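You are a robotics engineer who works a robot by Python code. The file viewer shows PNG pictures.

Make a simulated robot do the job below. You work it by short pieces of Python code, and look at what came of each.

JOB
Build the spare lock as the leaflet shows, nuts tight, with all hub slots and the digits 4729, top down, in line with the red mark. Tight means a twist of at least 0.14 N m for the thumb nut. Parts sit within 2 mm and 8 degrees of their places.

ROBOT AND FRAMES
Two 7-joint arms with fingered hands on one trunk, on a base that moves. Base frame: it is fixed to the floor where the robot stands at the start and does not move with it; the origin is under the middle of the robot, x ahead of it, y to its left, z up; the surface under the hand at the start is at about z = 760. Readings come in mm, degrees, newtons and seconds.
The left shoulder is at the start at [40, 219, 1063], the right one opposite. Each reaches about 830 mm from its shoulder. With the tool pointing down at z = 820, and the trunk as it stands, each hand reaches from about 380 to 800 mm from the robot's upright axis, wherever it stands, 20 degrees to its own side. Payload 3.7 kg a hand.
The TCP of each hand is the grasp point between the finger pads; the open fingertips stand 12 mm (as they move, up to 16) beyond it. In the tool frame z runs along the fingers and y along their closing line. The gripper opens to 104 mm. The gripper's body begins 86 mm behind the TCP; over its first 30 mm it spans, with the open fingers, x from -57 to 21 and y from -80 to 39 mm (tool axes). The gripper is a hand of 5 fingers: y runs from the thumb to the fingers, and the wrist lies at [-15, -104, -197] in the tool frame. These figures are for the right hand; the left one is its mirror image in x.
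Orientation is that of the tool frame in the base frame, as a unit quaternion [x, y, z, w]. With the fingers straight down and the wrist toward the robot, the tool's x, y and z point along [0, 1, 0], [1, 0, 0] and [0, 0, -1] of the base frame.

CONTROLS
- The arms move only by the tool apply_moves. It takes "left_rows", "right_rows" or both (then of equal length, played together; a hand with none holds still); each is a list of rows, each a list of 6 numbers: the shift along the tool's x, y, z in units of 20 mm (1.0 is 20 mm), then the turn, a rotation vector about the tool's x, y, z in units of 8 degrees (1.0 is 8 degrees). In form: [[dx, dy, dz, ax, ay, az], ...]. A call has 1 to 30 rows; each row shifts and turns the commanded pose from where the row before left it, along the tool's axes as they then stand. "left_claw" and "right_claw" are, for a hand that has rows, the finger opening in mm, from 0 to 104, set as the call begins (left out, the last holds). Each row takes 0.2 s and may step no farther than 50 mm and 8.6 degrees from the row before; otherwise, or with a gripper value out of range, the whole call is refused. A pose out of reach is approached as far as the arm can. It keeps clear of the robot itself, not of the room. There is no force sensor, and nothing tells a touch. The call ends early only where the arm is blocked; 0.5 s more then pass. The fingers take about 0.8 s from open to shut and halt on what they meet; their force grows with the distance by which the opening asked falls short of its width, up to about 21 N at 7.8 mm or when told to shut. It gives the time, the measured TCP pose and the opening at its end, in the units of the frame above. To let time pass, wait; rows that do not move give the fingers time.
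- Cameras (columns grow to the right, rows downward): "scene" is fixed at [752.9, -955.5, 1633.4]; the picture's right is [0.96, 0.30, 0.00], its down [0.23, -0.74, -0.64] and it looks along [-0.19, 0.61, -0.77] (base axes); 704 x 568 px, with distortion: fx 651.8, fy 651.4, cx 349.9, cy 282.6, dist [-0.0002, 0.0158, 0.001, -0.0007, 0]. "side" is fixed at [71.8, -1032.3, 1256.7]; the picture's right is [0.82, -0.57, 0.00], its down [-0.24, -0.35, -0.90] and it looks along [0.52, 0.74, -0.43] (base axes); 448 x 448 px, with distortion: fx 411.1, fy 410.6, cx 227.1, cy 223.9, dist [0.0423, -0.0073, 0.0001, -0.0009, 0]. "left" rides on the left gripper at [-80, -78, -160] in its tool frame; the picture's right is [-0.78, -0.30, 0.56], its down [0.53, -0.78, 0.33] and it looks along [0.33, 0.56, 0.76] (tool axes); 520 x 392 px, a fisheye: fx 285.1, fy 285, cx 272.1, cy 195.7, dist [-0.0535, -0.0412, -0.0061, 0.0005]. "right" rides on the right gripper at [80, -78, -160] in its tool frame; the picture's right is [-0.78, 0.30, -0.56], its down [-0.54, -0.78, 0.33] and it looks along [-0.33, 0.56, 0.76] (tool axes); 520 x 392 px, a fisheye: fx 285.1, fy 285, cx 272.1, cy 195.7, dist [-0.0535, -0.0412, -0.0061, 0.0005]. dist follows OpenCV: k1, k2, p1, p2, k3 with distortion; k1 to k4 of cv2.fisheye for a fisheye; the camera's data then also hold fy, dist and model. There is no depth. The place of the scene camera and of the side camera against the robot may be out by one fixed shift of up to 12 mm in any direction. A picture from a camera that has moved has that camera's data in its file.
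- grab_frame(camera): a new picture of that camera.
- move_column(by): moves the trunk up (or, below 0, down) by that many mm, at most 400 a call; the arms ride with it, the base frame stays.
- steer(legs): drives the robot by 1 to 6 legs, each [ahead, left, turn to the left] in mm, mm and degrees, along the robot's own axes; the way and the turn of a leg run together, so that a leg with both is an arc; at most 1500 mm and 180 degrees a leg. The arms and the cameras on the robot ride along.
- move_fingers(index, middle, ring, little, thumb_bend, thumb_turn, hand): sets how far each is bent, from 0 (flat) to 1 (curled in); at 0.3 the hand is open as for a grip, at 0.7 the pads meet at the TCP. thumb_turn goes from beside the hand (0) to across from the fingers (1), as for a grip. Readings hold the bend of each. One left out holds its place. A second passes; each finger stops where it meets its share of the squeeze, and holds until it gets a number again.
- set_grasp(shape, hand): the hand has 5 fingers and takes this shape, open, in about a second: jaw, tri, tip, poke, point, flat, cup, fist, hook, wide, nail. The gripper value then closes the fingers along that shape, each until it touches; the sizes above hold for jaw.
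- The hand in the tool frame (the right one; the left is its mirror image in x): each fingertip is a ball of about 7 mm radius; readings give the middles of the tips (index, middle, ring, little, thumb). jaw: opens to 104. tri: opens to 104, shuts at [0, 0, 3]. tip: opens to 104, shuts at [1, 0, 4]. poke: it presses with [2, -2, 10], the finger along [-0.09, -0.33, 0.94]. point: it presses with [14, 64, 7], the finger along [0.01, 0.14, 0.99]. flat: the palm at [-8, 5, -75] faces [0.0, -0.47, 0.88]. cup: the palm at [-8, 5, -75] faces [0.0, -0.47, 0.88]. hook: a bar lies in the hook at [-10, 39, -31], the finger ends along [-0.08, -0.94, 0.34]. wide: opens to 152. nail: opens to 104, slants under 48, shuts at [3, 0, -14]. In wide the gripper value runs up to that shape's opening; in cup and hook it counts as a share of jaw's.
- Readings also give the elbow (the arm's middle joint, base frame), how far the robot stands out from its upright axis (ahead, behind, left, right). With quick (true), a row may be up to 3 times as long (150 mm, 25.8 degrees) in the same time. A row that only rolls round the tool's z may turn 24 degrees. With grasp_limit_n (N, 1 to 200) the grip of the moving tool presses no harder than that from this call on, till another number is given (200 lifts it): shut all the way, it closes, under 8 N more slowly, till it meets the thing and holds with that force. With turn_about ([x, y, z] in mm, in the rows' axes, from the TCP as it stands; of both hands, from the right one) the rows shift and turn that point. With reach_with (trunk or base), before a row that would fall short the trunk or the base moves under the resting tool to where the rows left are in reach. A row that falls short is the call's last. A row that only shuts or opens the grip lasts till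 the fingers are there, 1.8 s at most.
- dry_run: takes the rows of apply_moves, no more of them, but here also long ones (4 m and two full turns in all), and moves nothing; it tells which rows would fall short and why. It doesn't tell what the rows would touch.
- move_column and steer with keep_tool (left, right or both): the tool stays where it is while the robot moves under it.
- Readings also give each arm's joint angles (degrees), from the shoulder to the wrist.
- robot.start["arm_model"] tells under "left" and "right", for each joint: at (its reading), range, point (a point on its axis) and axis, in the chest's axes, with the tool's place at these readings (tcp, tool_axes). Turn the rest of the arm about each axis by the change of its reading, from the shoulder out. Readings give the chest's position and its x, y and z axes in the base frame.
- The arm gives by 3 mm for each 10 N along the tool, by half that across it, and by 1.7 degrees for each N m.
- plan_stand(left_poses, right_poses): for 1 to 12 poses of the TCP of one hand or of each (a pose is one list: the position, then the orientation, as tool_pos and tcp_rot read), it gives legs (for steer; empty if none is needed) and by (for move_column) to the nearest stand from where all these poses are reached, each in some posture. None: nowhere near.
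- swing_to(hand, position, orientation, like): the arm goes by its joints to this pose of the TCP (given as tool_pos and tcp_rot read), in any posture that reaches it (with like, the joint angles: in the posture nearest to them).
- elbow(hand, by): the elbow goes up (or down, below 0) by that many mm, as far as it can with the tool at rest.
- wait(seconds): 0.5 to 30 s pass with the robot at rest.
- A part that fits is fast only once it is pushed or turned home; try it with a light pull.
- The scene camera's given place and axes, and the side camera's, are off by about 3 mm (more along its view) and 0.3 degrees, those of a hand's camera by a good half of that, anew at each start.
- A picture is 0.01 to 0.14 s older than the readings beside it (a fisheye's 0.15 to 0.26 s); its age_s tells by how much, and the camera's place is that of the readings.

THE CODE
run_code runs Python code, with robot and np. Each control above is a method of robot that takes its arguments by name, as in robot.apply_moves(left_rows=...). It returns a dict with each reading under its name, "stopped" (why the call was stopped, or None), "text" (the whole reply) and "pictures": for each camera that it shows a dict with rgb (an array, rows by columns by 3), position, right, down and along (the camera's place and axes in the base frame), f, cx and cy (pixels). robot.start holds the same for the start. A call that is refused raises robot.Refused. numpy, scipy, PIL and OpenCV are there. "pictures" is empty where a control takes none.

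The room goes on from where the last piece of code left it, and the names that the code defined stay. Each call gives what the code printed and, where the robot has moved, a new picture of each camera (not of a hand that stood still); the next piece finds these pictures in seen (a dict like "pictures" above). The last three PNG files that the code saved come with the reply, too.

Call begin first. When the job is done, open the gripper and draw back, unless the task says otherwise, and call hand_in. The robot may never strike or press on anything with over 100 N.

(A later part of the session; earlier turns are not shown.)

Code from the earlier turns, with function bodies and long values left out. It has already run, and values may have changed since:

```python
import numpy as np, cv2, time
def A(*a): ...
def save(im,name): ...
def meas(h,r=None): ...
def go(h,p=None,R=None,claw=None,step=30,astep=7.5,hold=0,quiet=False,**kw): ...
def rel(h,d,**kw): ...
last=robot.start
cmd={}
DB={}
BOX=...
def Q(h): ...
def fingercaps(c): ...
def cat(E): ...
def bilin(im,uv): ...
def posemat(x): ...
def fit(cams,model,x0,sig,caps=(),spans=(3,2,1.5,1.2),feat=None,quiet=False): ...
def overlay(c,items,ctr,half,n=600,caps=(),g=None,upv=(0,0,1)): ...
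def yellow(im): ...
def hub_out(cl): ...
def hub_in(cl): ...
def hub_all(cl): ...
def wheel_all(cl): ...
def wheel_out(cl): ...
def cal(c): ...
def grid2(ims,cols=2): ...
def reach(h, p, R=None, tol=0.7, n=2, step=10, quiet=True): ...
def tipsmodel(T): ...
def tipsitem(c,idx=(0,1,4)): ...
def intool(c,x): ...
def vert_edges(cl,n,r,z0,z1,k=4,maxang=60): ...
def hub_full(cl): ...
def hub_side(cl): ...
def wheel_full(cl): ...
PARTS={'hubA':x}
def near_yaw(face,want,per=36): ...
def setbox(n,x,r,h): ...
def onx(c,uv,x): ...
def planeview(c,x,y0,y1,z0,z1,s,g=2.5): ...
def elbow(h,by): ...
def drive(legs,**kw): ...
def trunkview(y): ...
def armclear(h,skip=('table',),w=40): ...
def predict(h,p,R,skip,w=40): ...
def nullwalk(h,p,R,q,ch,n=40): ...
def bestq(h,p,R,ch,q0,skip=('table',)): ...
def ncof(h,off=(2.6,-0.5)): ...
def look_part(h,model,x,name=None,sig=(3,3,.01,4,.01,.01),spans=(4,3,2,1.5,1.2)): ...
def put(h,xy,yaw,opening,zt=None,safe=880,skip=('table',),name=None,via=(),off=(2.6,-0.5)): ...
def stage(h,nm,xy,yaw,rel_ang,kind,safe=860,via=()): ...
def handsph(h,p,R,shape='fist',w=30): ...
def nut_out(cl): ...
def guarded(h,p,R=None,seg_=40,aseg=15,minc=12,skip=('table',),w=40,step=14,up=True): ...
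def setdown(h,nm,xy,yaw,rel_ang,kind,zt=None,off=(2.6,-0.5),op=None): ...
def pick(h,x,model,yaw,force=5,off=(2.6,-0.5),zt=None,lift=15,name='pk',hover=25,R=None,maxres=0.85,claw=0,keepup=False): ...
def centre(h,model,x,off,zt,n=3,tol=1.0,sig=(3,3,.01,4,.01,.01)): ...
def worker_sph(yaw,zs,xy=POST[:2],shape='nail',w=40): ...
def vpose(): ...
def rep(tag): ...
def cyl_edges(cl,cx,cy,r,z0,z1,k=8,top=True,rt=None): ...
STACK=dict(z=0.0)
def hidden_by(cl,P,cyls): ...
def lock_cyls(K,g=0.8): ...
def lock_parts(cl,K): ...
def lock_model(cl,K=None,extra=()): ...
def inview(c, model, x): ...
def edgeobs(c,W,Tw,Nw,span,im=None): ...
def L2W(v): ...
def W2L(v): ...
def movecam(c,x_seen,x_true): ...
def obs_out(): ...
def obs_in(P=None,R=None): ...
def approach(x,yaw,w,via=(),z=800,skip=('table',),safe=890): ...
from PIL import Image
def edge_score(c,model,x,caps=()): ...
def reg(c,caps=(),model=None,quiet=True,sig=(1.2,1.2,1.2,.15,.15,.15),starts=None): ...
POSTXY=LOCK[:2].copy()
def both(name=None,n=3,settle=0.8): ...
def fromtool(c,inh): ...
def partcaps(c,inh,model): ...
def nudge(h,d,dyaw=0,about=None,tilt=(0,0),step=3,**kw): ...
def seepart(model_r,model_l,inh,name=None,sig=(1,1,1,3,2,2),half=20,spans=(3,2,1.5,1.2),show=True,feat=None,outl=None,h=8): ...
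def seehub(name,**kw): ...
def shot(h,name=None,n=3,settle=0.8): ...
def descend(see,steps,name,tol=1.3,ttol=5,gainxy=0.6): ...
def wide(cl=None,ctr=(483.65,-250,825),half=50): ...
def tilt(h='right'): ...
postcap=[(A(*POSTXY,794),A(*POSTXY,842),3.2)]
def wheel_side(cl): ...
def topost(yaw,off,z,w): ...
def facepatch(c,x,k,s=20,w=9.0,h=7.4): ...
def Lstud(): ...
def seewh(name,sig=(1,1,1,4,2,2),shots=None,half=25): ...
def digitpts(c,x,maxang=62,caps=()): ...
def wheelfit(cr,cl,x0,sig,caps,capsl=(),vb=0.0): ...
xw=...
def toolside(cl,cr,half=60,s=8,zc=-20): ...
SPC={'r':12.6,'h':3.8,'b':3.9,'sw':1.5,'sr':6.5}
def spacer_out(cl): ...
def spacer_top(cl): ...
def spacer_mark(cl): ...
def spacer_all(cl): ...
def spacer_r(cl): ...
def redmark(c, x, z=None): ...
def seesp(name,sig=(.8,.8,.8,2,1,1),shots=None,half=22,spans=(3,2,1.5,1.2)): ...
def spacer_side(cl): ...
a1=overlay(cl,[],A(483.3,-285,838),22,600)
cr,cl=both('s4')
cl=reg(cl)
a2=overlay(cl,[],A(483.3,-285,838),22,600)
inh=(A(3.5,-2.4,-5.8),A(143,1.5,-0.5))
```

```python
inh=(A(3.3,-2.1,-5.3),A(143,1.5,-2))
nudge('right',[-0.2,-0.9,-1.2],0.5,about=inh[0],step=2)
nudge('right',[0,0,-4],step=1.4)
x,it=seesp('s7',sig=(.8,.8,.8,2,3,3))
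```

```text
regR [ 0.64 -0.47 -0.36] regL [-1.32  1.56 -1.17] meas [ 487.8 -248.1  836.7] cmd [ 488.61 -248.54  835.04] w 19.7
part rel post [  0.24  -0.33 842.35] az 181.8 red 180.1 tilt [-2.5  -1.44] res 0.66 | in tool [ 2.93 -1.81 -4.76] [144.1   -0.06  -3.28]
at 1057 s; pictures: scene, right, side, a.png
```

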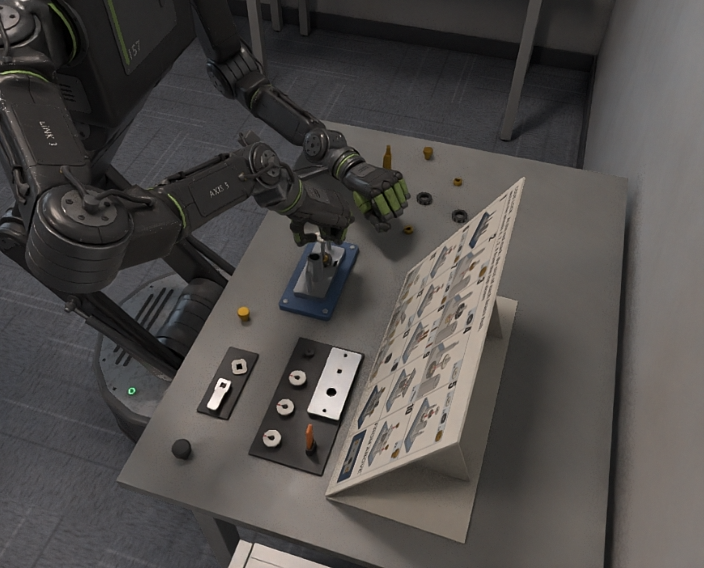

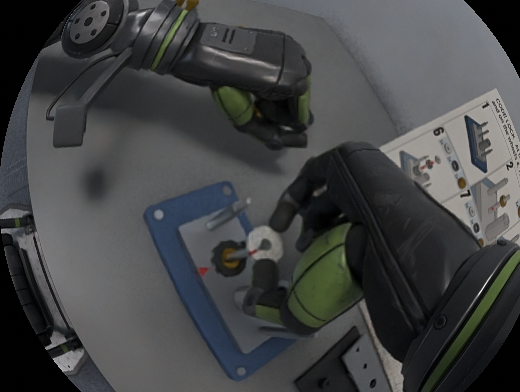

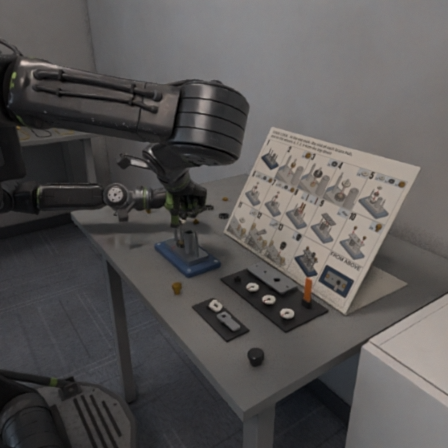

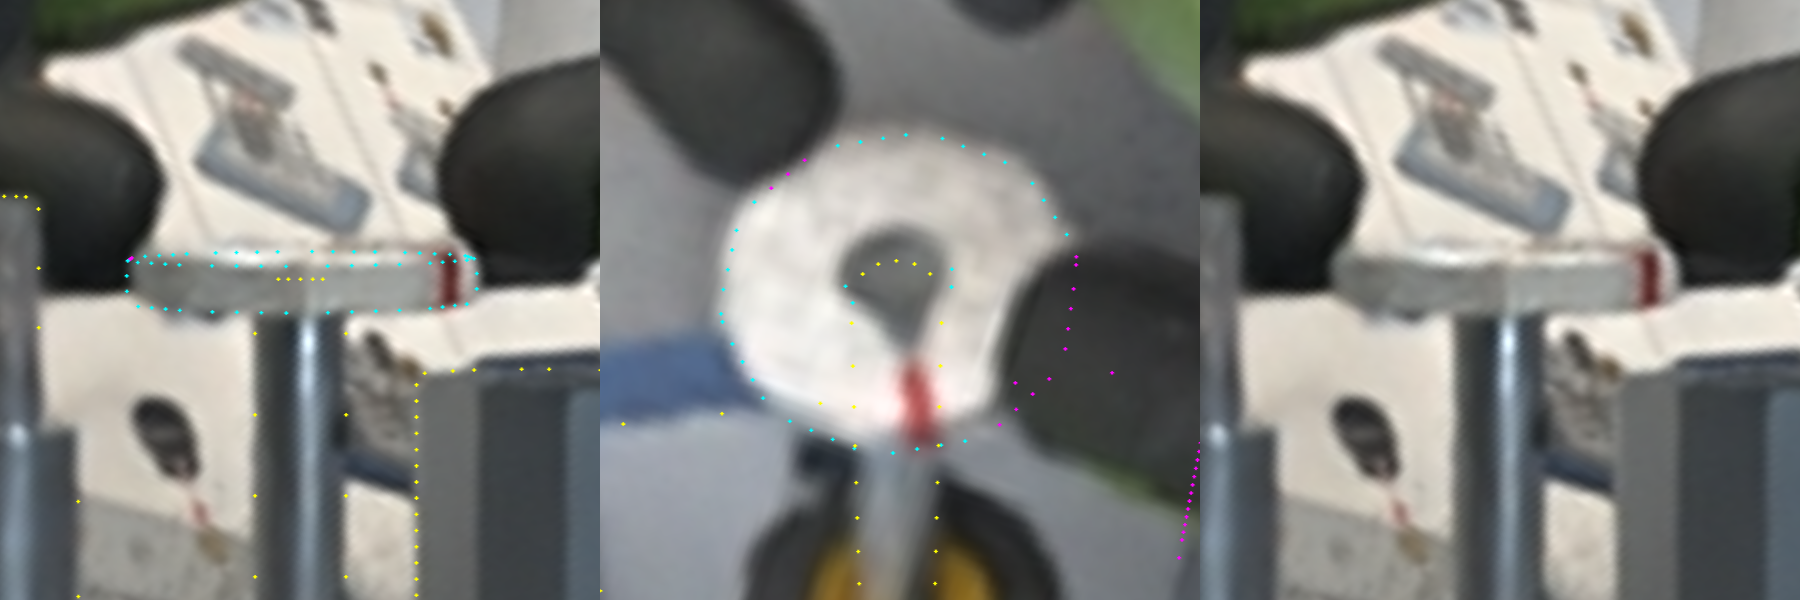

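```python
inh=(A(3.1,-1.9,-5.1),A(143.5,0.5,-3.5))
def seesp2(n): return seesp(n,sig=(.8,.8,.8,2,3,3))
x,it=descend(seesp2,[3.5,3.5,3.5,5],'s8',tol=1.4,ttol=10)
```

```text
reg left [-1.47  1.54 -1.16  0.22  0.15 -0.06] res 0.64 score 0.636
regR [-0.11 -0.4  -1.24] regL [-1.47  1.54 -1.16] meas [ 486.7 -249.2  830.9] cmd [ 488.61 -248.54  831.54] w 17.6
part rel post [  0.75  -0.33 837.73] az 181.4 red 181.5 tilt [-6.63 -2.3 ] res 0.51 | in tool [ 2.75 -1.68 -5.2 ] [143.73   1.81  -6.99]
reg left [-1.83  2.28 -0.72  0.2   0.11 -0.08] res 0.66 score 0.665
regR [ 0.1   0.09 -1.46] regL [-1.83  2.28 -0.72] meas [ 487.2 -249.4  828.1] cmd [ 488.61 -248.54  828.04] w 17.3
part rel post [  0.07  -0.11 834.96] az 181.0 red 176.8 tilt [-2.26 -5.32] res 0.55 | in tool [ 3.75 -1.45 -5.39] [143.03  -3.28  -5.36]
reg left [-1.48  1.7  -1.07  0.17  0.07 -0.03] res 0.64 score 0.651
regR [-0.49 -0.82 -0.44] regL [-1.48  1.7  -1.07] meas [ 486.  -250.2  825.1] cmd [ 488.61 -248.54  824.54] w 18.4
part rel post [  0.25  -0.41 830.54] az 181.4 red 179.0 tilt [-9.28  0.16] res 0.60 | in tool [ 3.26 -1.56 -5.02] [143.95   5.27  -7.55]
reg left [-1.33  1.56 -1.05  0.2   0.12 -0.05] res 0.64 score 0.654
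regR [ 0.42 -0.34 -1.73] regL [-1.33  1.56 -1.05] meas [ 487.4 -248.6  819.1] cmd [ 488.61 -248.54  819.54] w 17.9
part rel post [ -0.26  -0.1  826.39] az 181.0 red 178.7 tilt [-0.83 -0.2 ] res 0.57 | in tool [ 3.77 -2.04 -5.69] [143.23  -0.15  -1.1 ]
at 1066 s; pictures: scene, right, side, a.png
```

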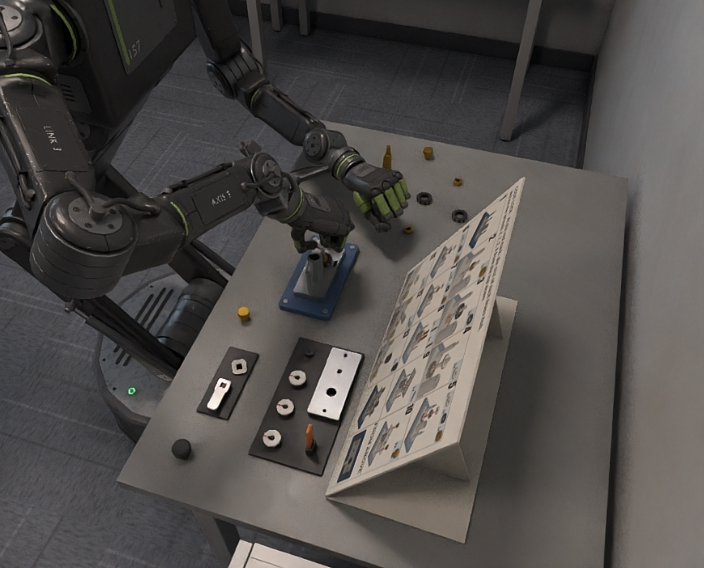

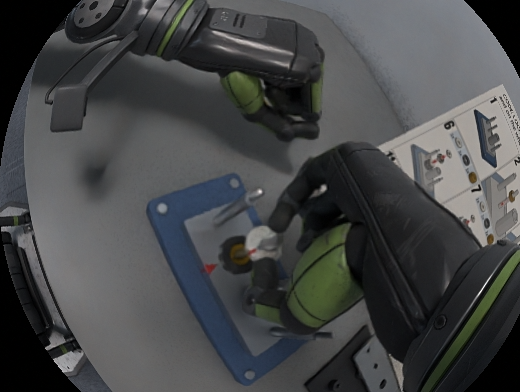

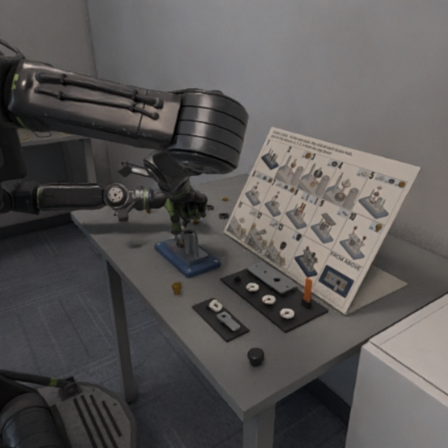

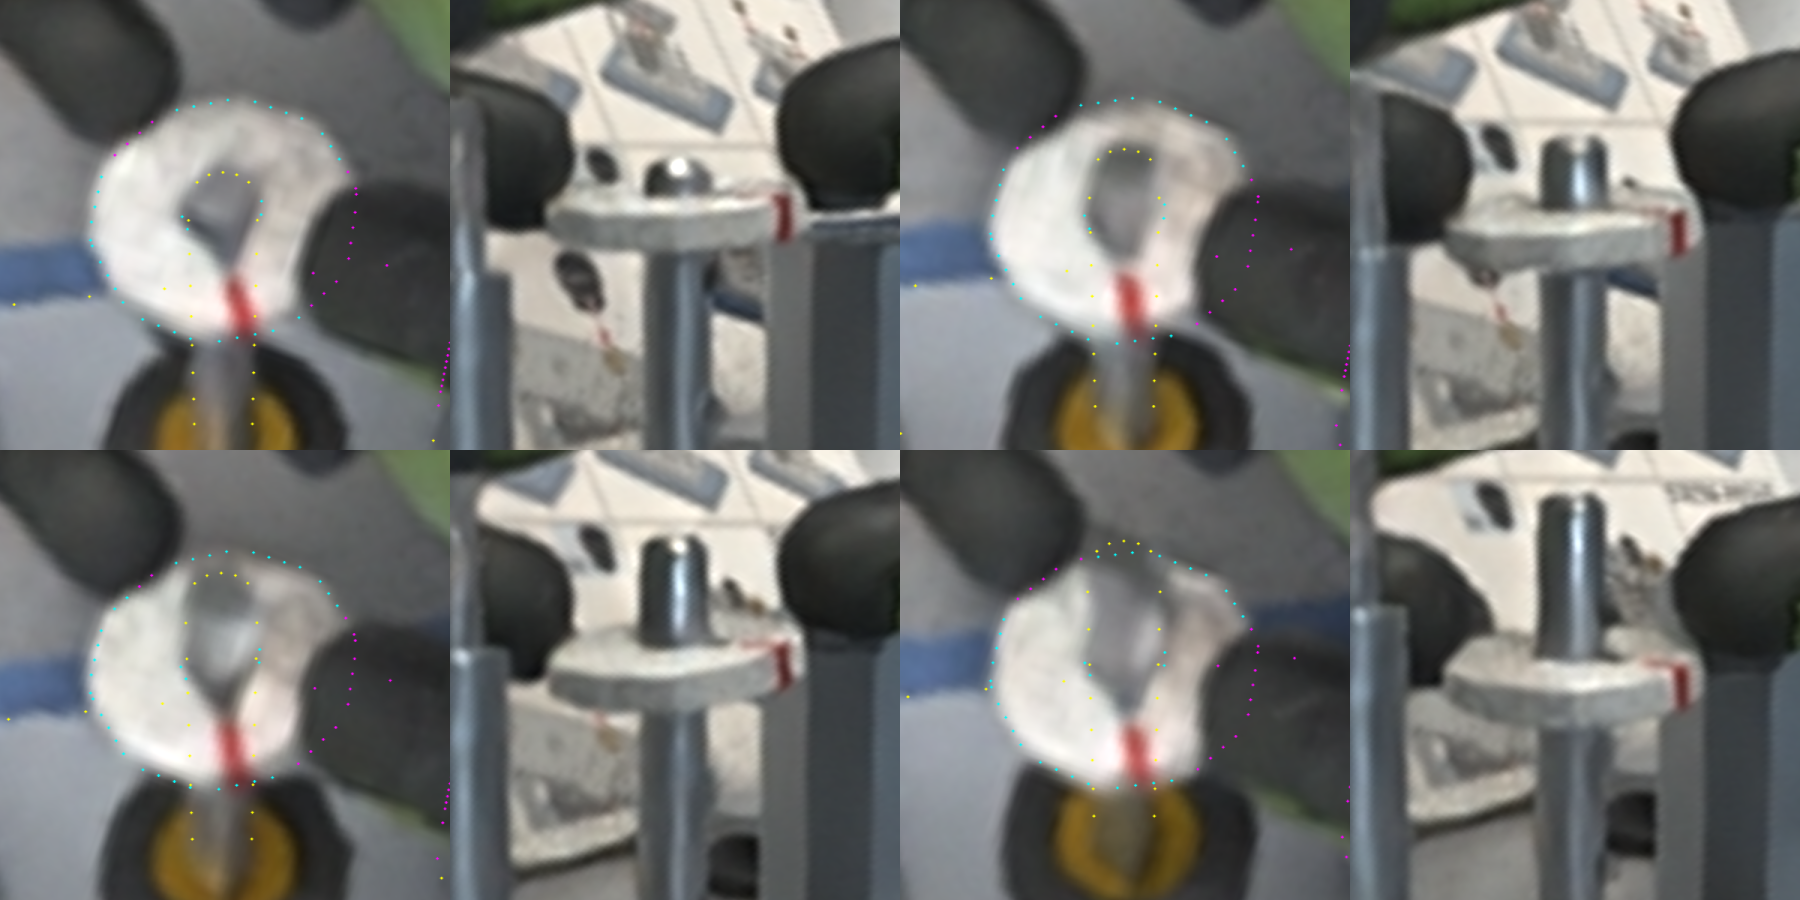

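```python
inh=(A(3.3,-1.8,-5.2),A(143.5,1,-7))
x,it=descend(seesp2,[6,6,6,6],'s9',tol=1.8,ttol=16)
```

```text
reg left [-1.37  1.63 -1.01  0.16  0.11 -0.01] res 0.62 score 0.691
regR [-0.25 -0.56 -1.51] regL [-1.37  1.63 -1.01] meas [ 487.1 -249.1  814.2] cmd [ 488.61 -248.54  813.54] w 17.8
part rel post [  0.55  -0.35 819.85] az 182.4 red 180.1 tilt [-6.   -4.27] res 0.49 | in tool [ 3.03 -1.8  -4.16] [144.65  -0.33  -7.65]
regR [ 0.67 -0.76 -0.97] regL [-1.46  1.78 -1.03] meas [ 487.3 -250.   808.1] cmd [ 488.61 -248.54  807.54] w 17.9
part rel post [  0.73  -0.31 813.62] az 181.9 red 177.2 tilt [-5.01 -2.73] res 0.48 | in tool [ 3.3  -1.57 -4.51] [144.24   0.32  -5.9 ]
regR [ 0.25 -0.03 -1.04] regL [-1.47  1.76 -1.07] meas [ 487.9 -249.4  802.2] cmd [ 488.61 -248.54  801.54] w 17.9
part rel post [  0.52  -0.29 807.26] az 181.9 red 177.1 tilt [-5.16 -3.92] res 0.51 | in tool [ 3.64 -1.66 -4.76] [144.23  -0.49  -6.86]
regR [-0.08  0.92 -1.19] regL [-1.16  1.52 -1.08] meas [ 488.  -248.5  794. ] cmd [ 488.61 -248.54  795.54] w 17.4
part rel post [  0.25  -0.19 800.56] az 181.5 red 179.5 tilt [-5.71 -4.89] res 0.36 | in tool [ 3.59 -2.02 -5.14] [143.61  -0.9   -7.68]
at 1075 s; pictures: scene, right, side, a.png
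```

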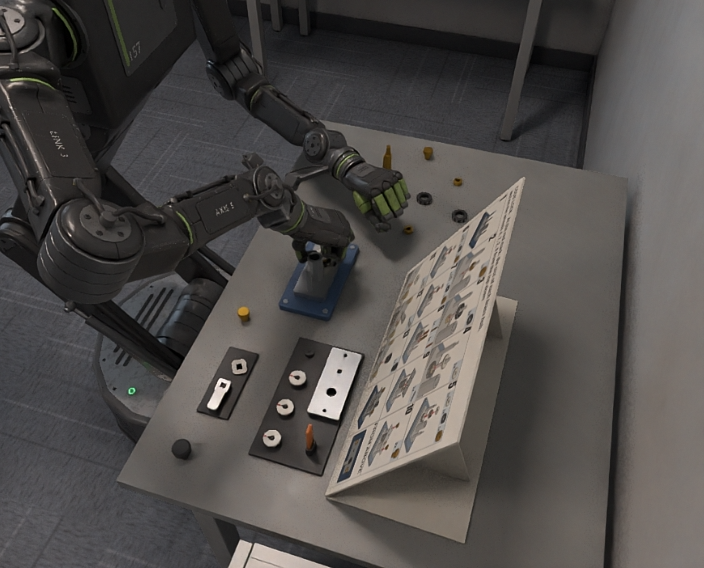

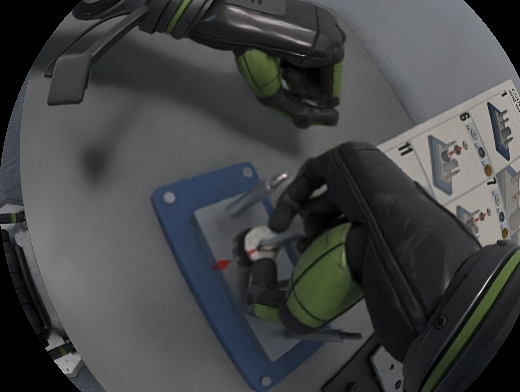

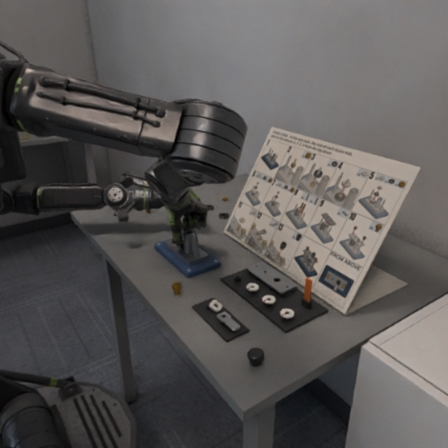

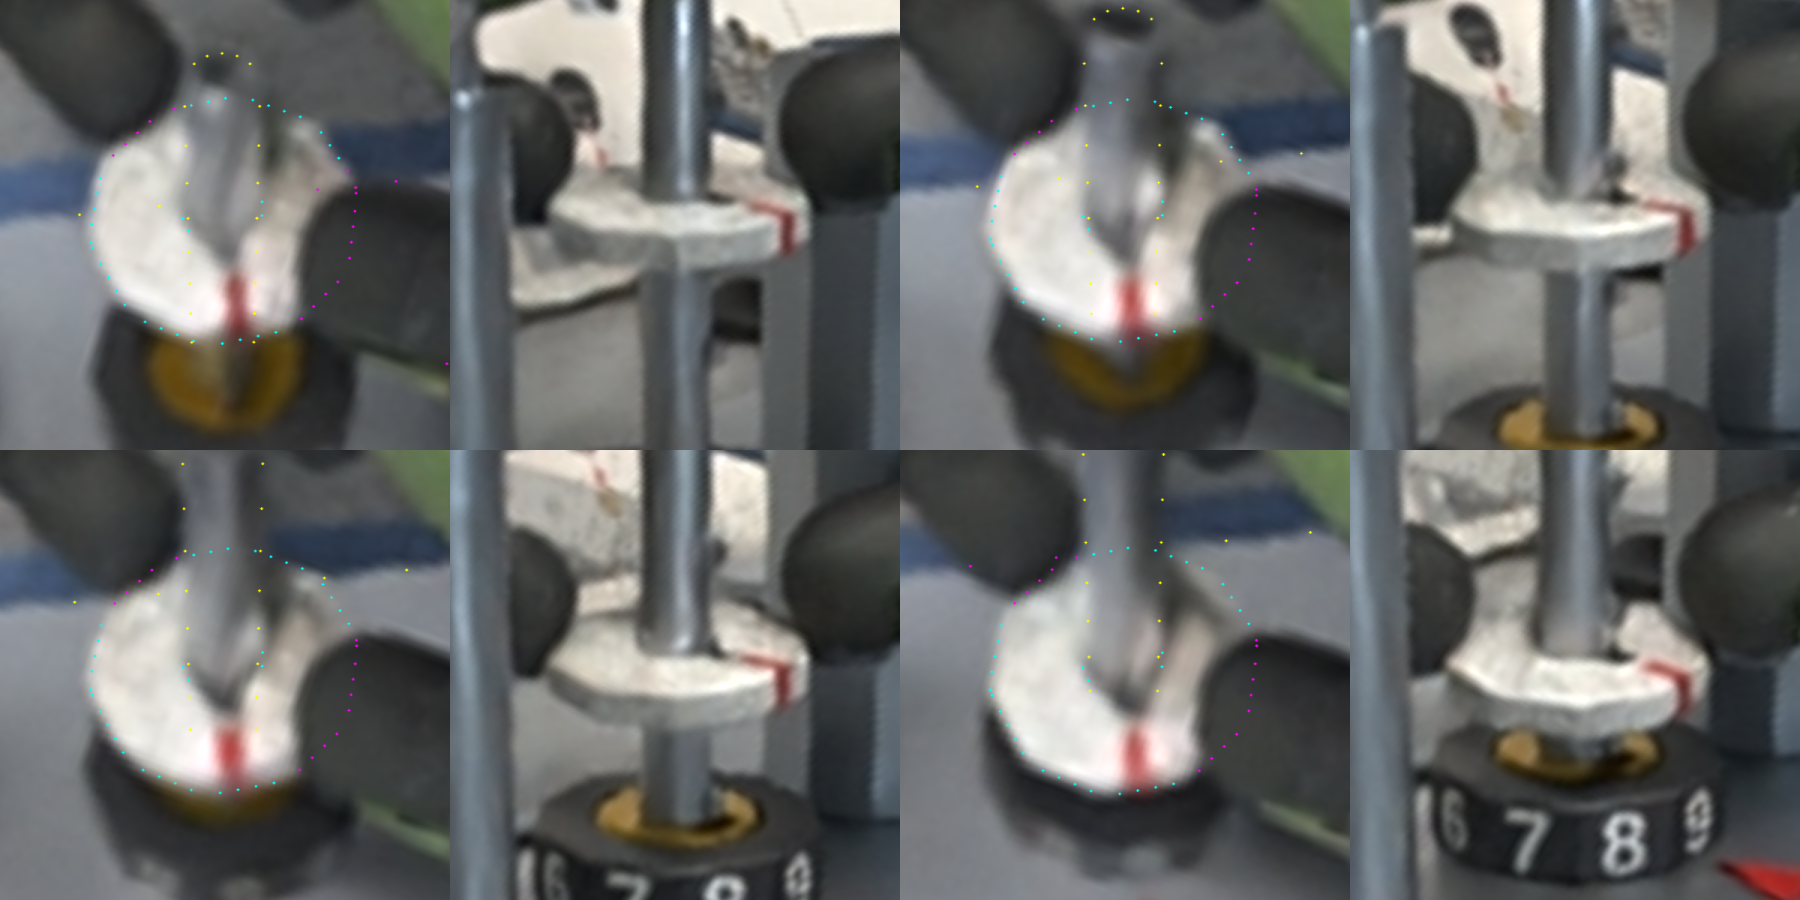

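```python
inh=(A(3.4,-1.9,-4.9),A(143.5,0,-5))
x,it=descend(seesp2,[4,2.3],'s10',tol=2.5,ttol=16); a1=np.array(Image.open('a.png').convert('RGB'))
def release(op,dz=75):
    go('right',claw=op,hold=3,quiet=True); rel('right',[0,0,20],step=4,quiet=True); rel('right',[0,0,dz-20],step=8,quiet=True)
def stackview(name,z,half=24):
    cr,cl=both(name,n=5); cr=reg(cr,caps=fingercaps(cr)); cl=reg(cl); cr['caps']=[(A(*POSTXY,z+9),A(*POSTXY,841),3.2)]; cl['caps']=cr['caps']+Lstud(); return cr,cl
if x[2]<795.3:
    release(30,65)
    cr,cl=stackview('j2',793)
    xs=fit([cr,cl],lambda c_:(spacer_r if c_[2]>100 else spacer_side)(c_),A(*POSTXY,793.3,180,0,0),(.6,.6,.8,4,1,1),caps=fingercaps(cr)); print('red',xs[3]+redmark(cr,xs))
    xw=wheelfit(cr,cl,xw,(.4,.4,.3,5,.3,.3),fingercaps(cr)+[(xs[:3]+A(0,0,1.5),xs[:3]+A(0,0,1.6),9)],Lstud()); print(xw)
    save(np.vstack([a1,np.hstack([overlay(cl,[(spacer_side,xs),(wheel_side,xw)],xs[:3],22,600,postcap),overlay(cr,[(spacer_r,xs)],xs[:3],25,600,postcap),overlay(cl,[],xs[:3],22,600)])]),'a.png')
```

```text
regR [-0.37 -0.22 -0.5 ] regL [-1.19  1.61 -1.13] meas [ 486.4 -249.3  792. ] cmd [ 488.61 -248.54  791.54] w 17.5
part rel post [  0.47  -0.14 797.63] az 181.8 red 180.3 tilt [-7.72 -3.42] res 0.47 | in tool [ 3.24 -1.45 -4.78] [144.15   1.44  -8.49]
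regR [ 0.23 -0.58 -0.62] regL [-1.12  1.51 -1.13] meas [ 487.2 -249.7  790.5] cmd [ 488.61 -248.54  789.24] w 17.7
part rel post [  0.62  -0.17 795.68] az 182.0 red 179.4 tilt [-6.9  -1.24] res 0.55 | in tool [ 3.23 -1.74 -4.34] [144.28   2.56  -6.5 ]
at 1080 s; pictures: scene, right, side, a.png
```

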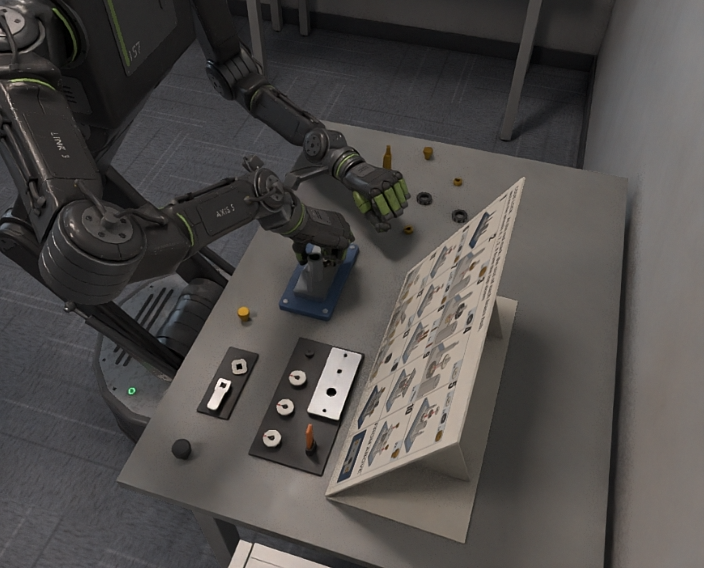

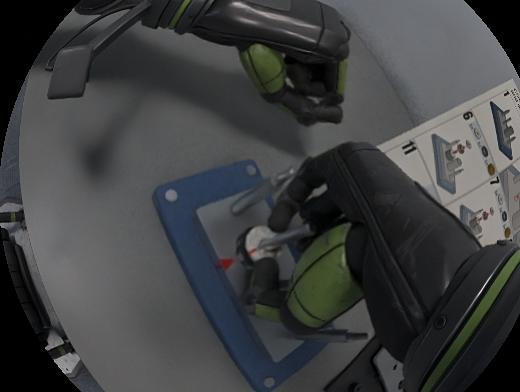

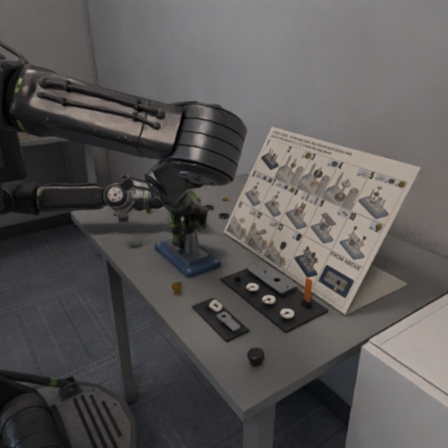

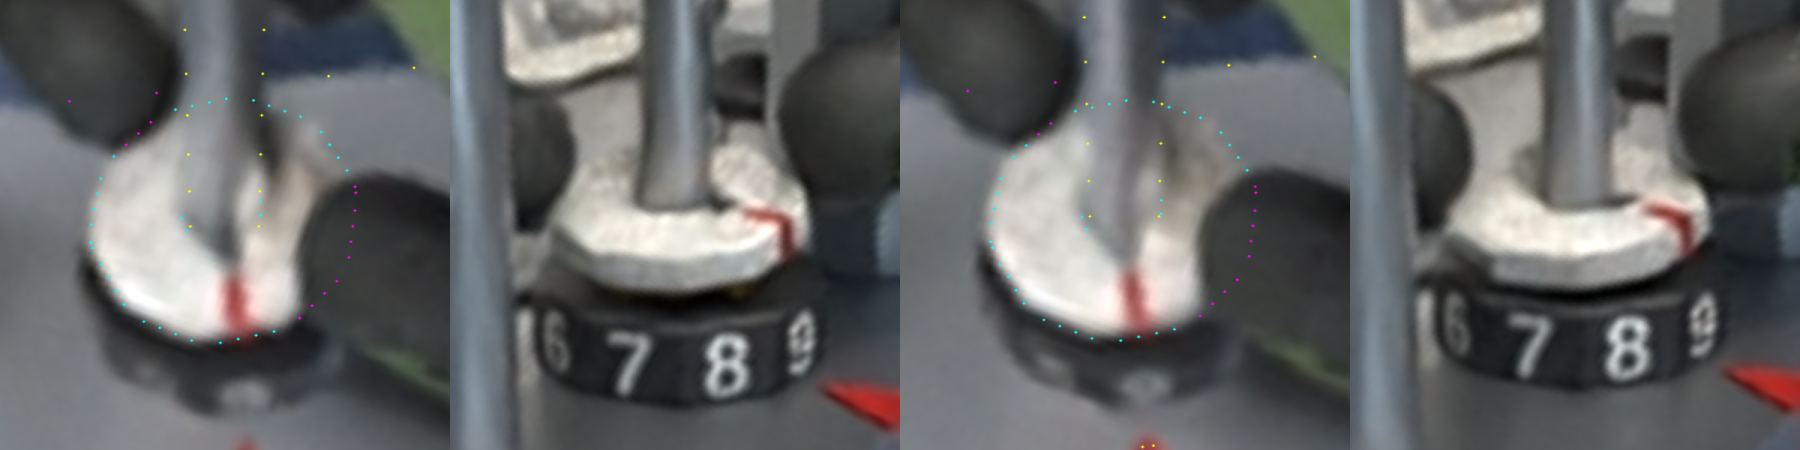

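```python
x,it=descend(seesp2,[1.8],'s11',tol=2.5,ttol=16); a1=np.array(Image.open('a.png').convert('RGB'))
release(30,65)
cr,cl=stackview('j2',793)
xs=fit([cr,cl],lambda c_:(spacer_r if c_[2]>100 else spacer_side)(c_),A(*POSTXY,793.3,180,0,0),(.6,.6,.8,4,1,1),caps=fingercaps(cr)); print('red',xs[3]+redmark(cr,xs))
xw=wheelfit(cr,cl,xw,(.4,.4,.3,5,.3,.3),fingercaps(cr)+[(xs[:3]+A(0,0,1.5),xs[:3]+A(0,0,1.6),9)],Lstud()); print(xw)
save(np.hstack([overlay(cl,[(spacer_side,xs),(wheel_side,xw)],xs[:3],22,600,postcap),overlay(cr,[(spacer_r,xs)],xs[:3],25,600,postcap),overlay(cl,[],xs[:3],22,600)]),'a.png')
```

```text
regR [-0.39  0.14  0.7 ] regL [-1.13  1.51 -1.07] meas [ 488.1 -249.4  789.5] cmd [ 488.61 -248.54  787.44] w 16.9
part rel post [  0.42   0.07 794.26] az 181.9 red 178.3 tilt [-3.95 -1.6 ] res 0.40 | in tool [ 3.8  -2.29 -5.48] [144.23   0.68  -4.07]
fit [ 483.85 -246.71  793.9   177.07   -0.47   -0.16] sd [0.1  0.09 0.07 1.31 0.32 0.35] res 0.42 n [42, 54]
red 176.62235925389808
digits [(-3, -0.05, 0.0), (-2, 0.03, 0.02), (-1, -0.03, 0.0), (0, 0.08, -0.05)]
[ 484.   -247.47  784.98  179.71    0.39   -0.16]
at 1088 s; pictures: scene, right, side, a.png
```

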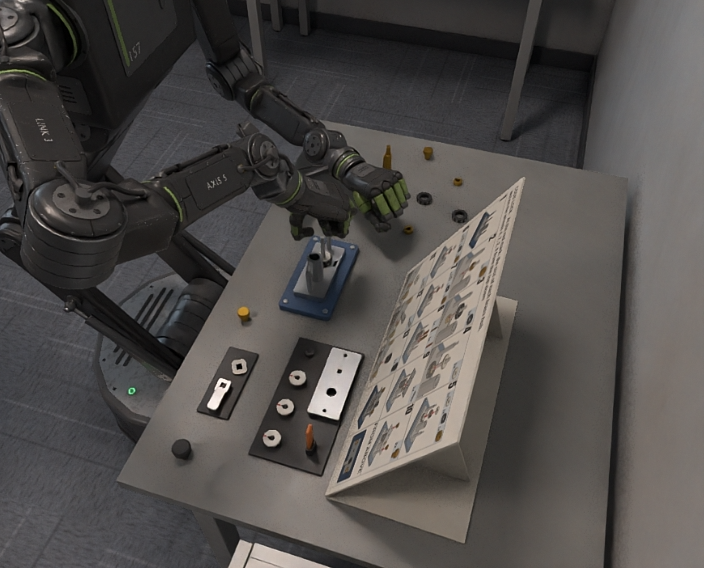

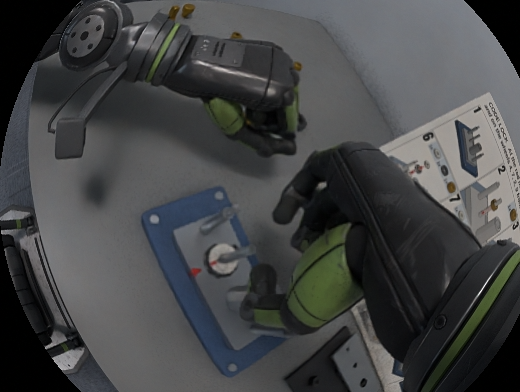

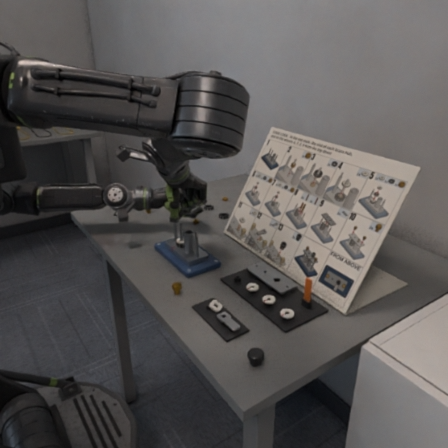

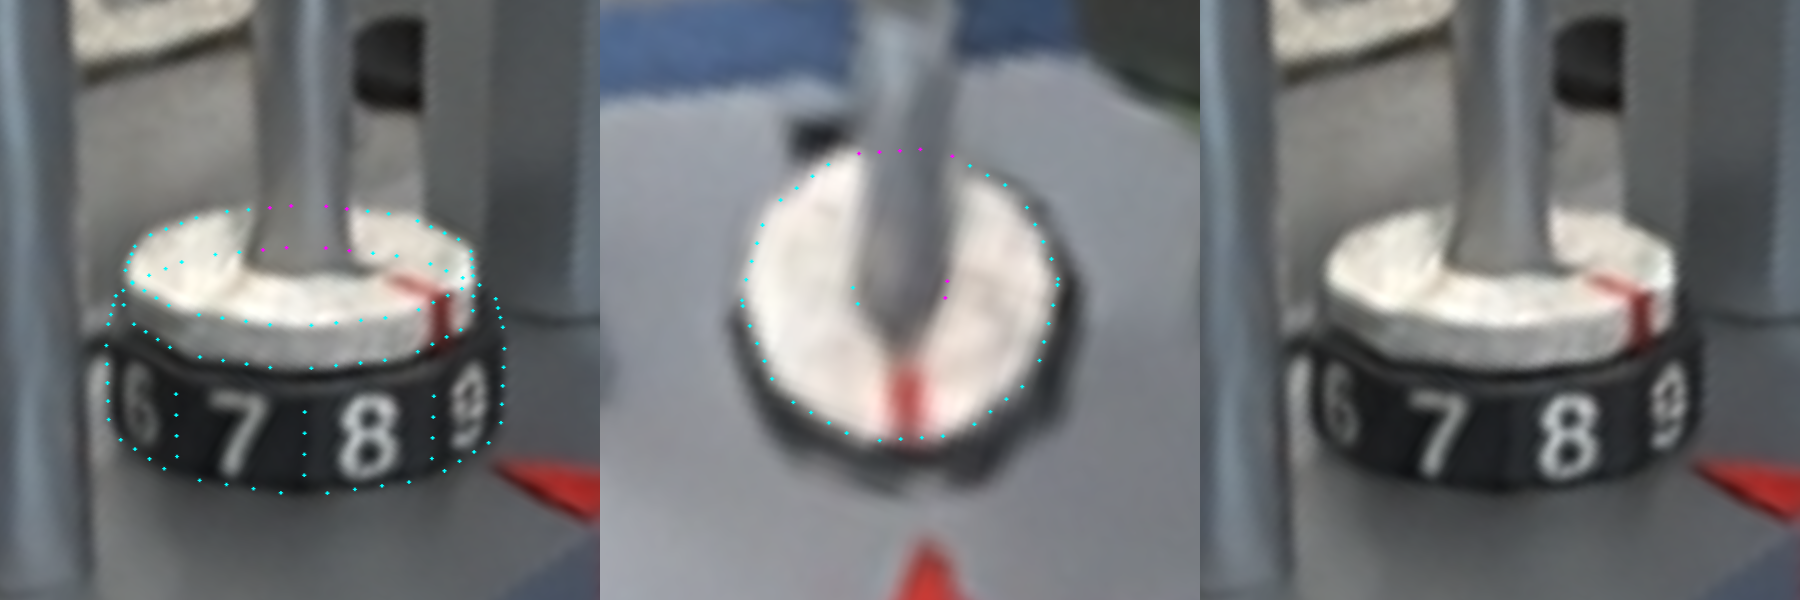

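```python
STACK['z']=12.0
cl=reg(cal(shot('left','dg0',n=10)))
ims=[]
for n in ['whB','whC','whD']:
    x=fit([cl],wheel_out,PARTS[n],(2,2,.5,.01,.01,.01),spans=(3,2,1.5)); d=cl['position']-x[:3]; print(n,'view az %.1f'%np.degrees(np.arctan2(d[1],d[0])),'flats',(PARTS[n][3]+36*np.arange(10))%360)
    ims.append(overlay(cl,[],x[:3]+A(0,0,4),18,600))
save(np.hstack(ims),'a.png')
```

```text
fit [614.35 -21.61 760.63 -56.4   -0.     0.  ] sd [0.95 0.48 0.34 0.01 0.01 0.01] res 0.38 n [39]
whB view az -151.2 flats [303.6 339.6  15.6  51.6  87.6 123.6 159.6 195.6 231.6 267.6]
fit [688.69 -49.78 760.57  41.11   0.     0.  ] sd [1.16 0.41 0.33 0.01 0.01 0.01] res 0.51 n [50]
whC view az -162.9 flats [ 41.11  77.11 113.11 149.11 185.11 221.11 257.11 293.11 329.11   5.11]
fit [ 692.7  -127.69  760.22 -100.33    0.      0.  ] sd [1.18 0.15 0.33 0.01 0.01 0.01] res 0.56 n [50]
whD view az -178.1 flats [259.67 295.67 331.67   7.67  43.67  79.67 115.67 151.67 187.67 223.67]
at 1088 s; pictures: scene, side, a.png
```

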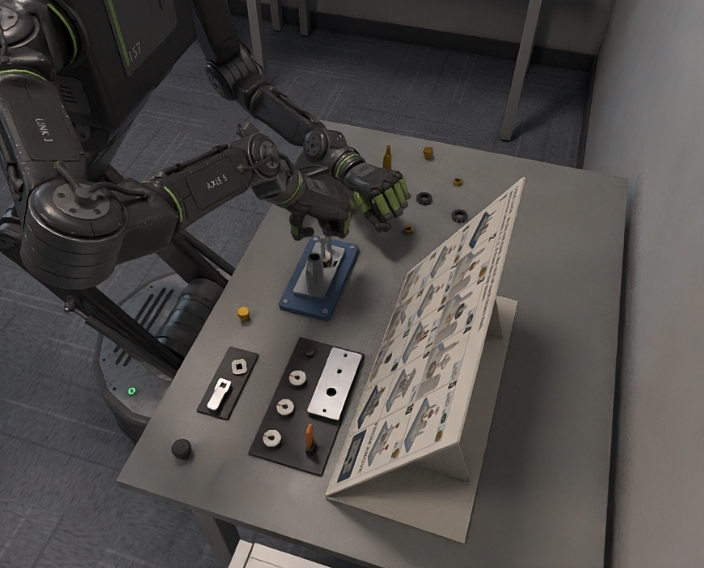

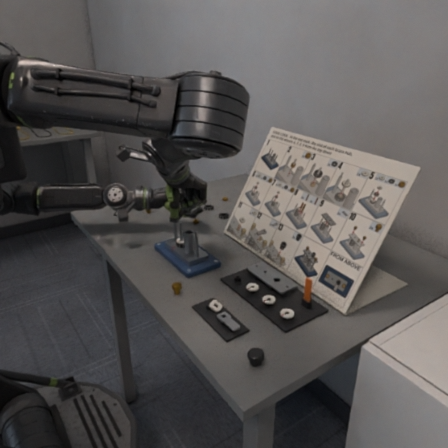

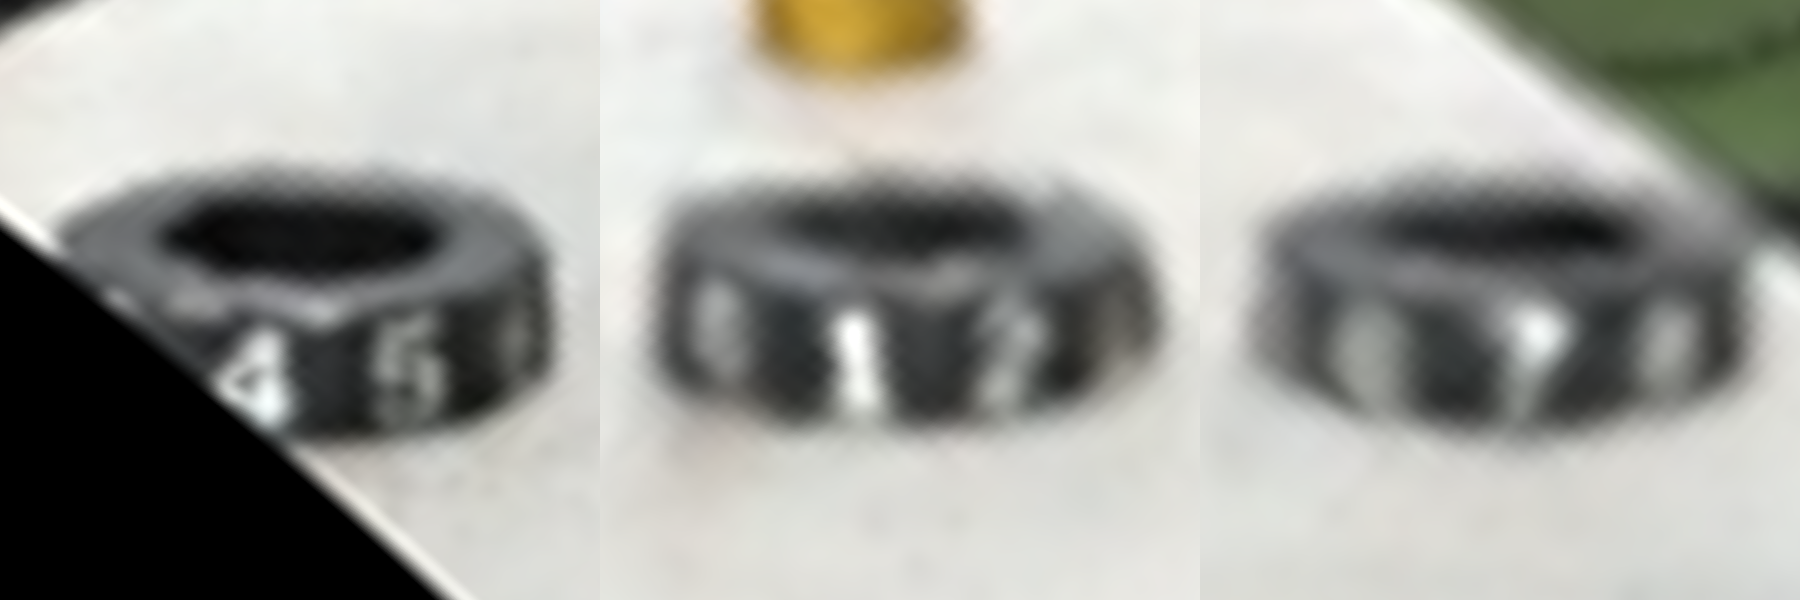

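```python
DIG={'whB':(4,197.),'whC':(2,222.),'whD':(7,188.)}
rel('right',[0,0,40],quiet=True)
obs_out()
x=PARTS['hubB'].copy(); x[3]%=360
approach(x,75.5,26,z=800,safe=890)
print(Q('right'))
c,x=look_part('right',hub_all,x,'hB0',sig=(4,4,.01,6,.01,.01))
save(np.hstack([overlay(c,[(hub_all,x)],x[:3]+A(0,0,4),18,700,fingercaps(c)),overlay(c,[],x[:3]+A(0,0,4),18,700)]),'a.png')
```

```text
clear 40 hubB, gap 300; every row is in reach
right at [ 601.9 -110.9  798.4] err [-1.07  0.51 -1.6 ] [-0.16  0.6  -0.2 ] w 25.4 t 1097.1
[  76.3   14.6 -104.6   68.2  104.3  -35.   -32.2]
fit [ 603.37 -113.43  760.    211.21   -0.     -0.  ] sd [0.11 0.08 0.01 2.54 0.01 0.01] res 0.42 n [60]
at 1098 s; pictures: scene, right, left, side, a.png
```

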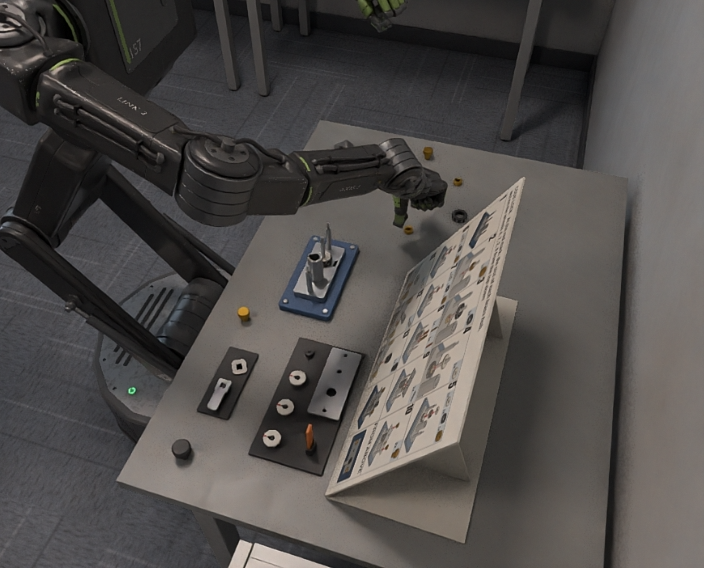

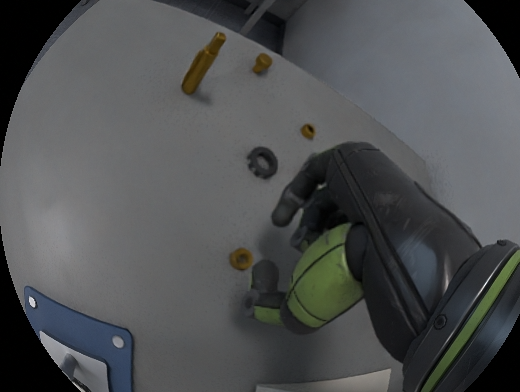

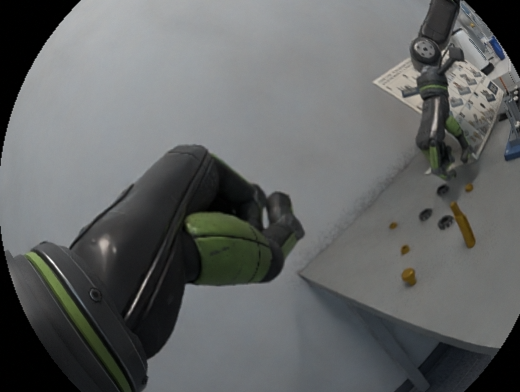

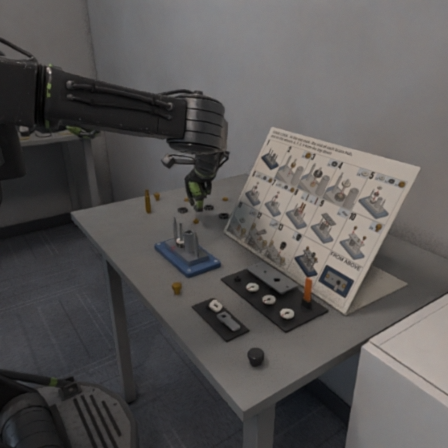

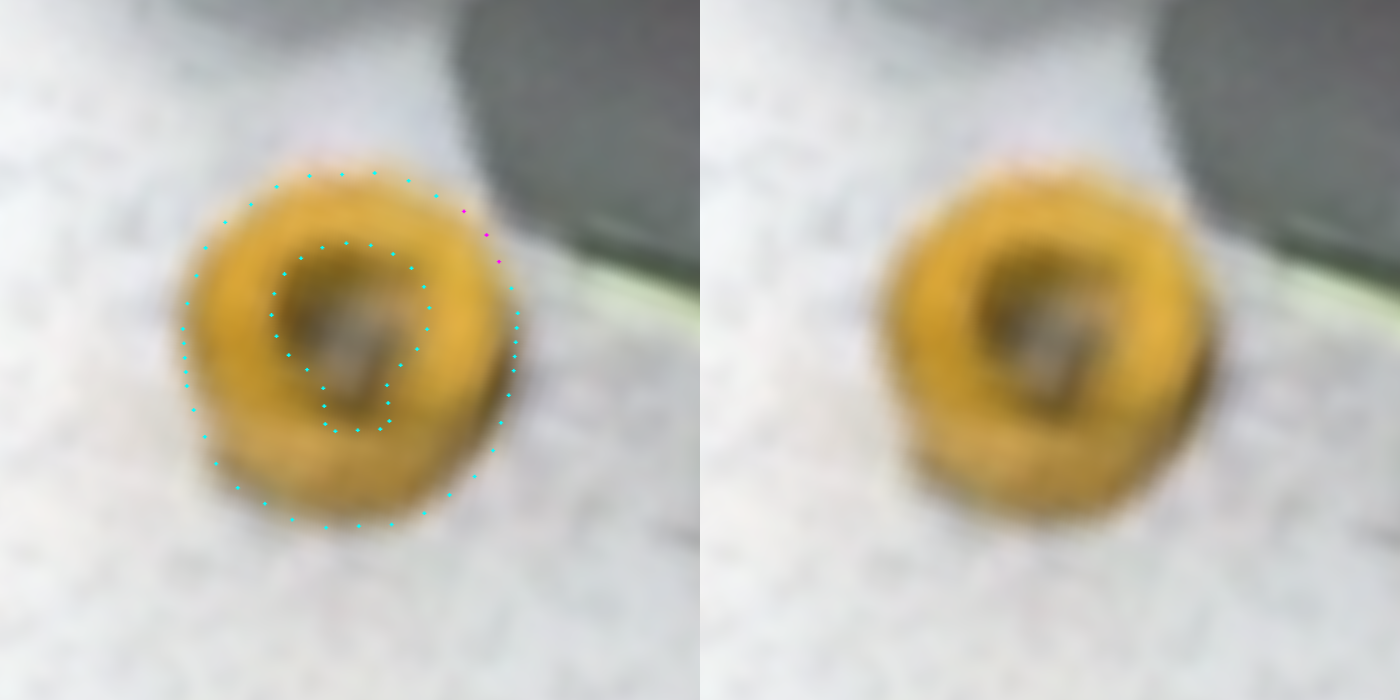

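```python
cl=reg(cal(DB['dg0']))
xs_=fit([cl],hub_out,A(603.4,-112,760,215,0,0),(3,2,1,.01,.01,.01),feat=yellow,spans=(4,2,1.5))
xs_=fit([cl],hub_side,xs_,(.5,.5,.5,6,.01,.01),spans=(1.5,1.2))
save(np.hstack([overlay(cl,[(hub_side,xs_)],xs_[:3]+A(0,0,4),12,500),overlay(cl,[],xs_[:3]+A(0,0,4),12,500)]),'b.png')
az=0.5*(xs_[3]+215); x[3]=az
x=pick('right',x,hub_all,az-143.5,name='hB')
BOX.pop('hubB',None)
```

```text
fit [ 609.18 -113.77  759.31  215.     -0.      0.  ] sd [1.59 0.28 0.66 0.01 0.01 0.01] res 0.66 n [40]
fit [ 608.98 -113.44  758.7   211.89   -0.      0.  ] sd [0.45 0.11 0.22 2.23 0.01 0.01] res 0.55 n [42]
fit [ 604.66 -112.51  760.    211.57   -0.      0.  ] sd [0.11 0.09 0.01 2.26 0.01 0.01] res 0.51 n [55]
fit [ 604.03 -112.81  760.    212.67    0.      0.  ] sd [0.1  0.09 0.01 2.12 0.01 0.01] res 0.45 n [51]
fit [ 604.6  -113.12  760.    217.48   -0.      0.  ] sd [0.1  0.09 0.01 1.95 0.01 0.01] res 0.67 n [55]
fit [ 603.5  -112.27  760.    214.77   -0.      0.  ] sd [0.11 0.09 0.01 1.51 0.01 0.01] res 0.55 n [63]
last miss (tool) [-0.82  0.41  0.  ] yaw 69.9443417302277 part 214.7691258550432
right at [ 606.3 -112.6  753.5] err [-0.88  0.22  0.6 ] [-0.05  0.36 -0.23] w 16.1 t 1106.6
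width 11.1 [  4.3  11.8 -13.8   3.5 -14.6 -15.1]
at 1110 s; pictures: scene, right, side, b.png, a.png
```

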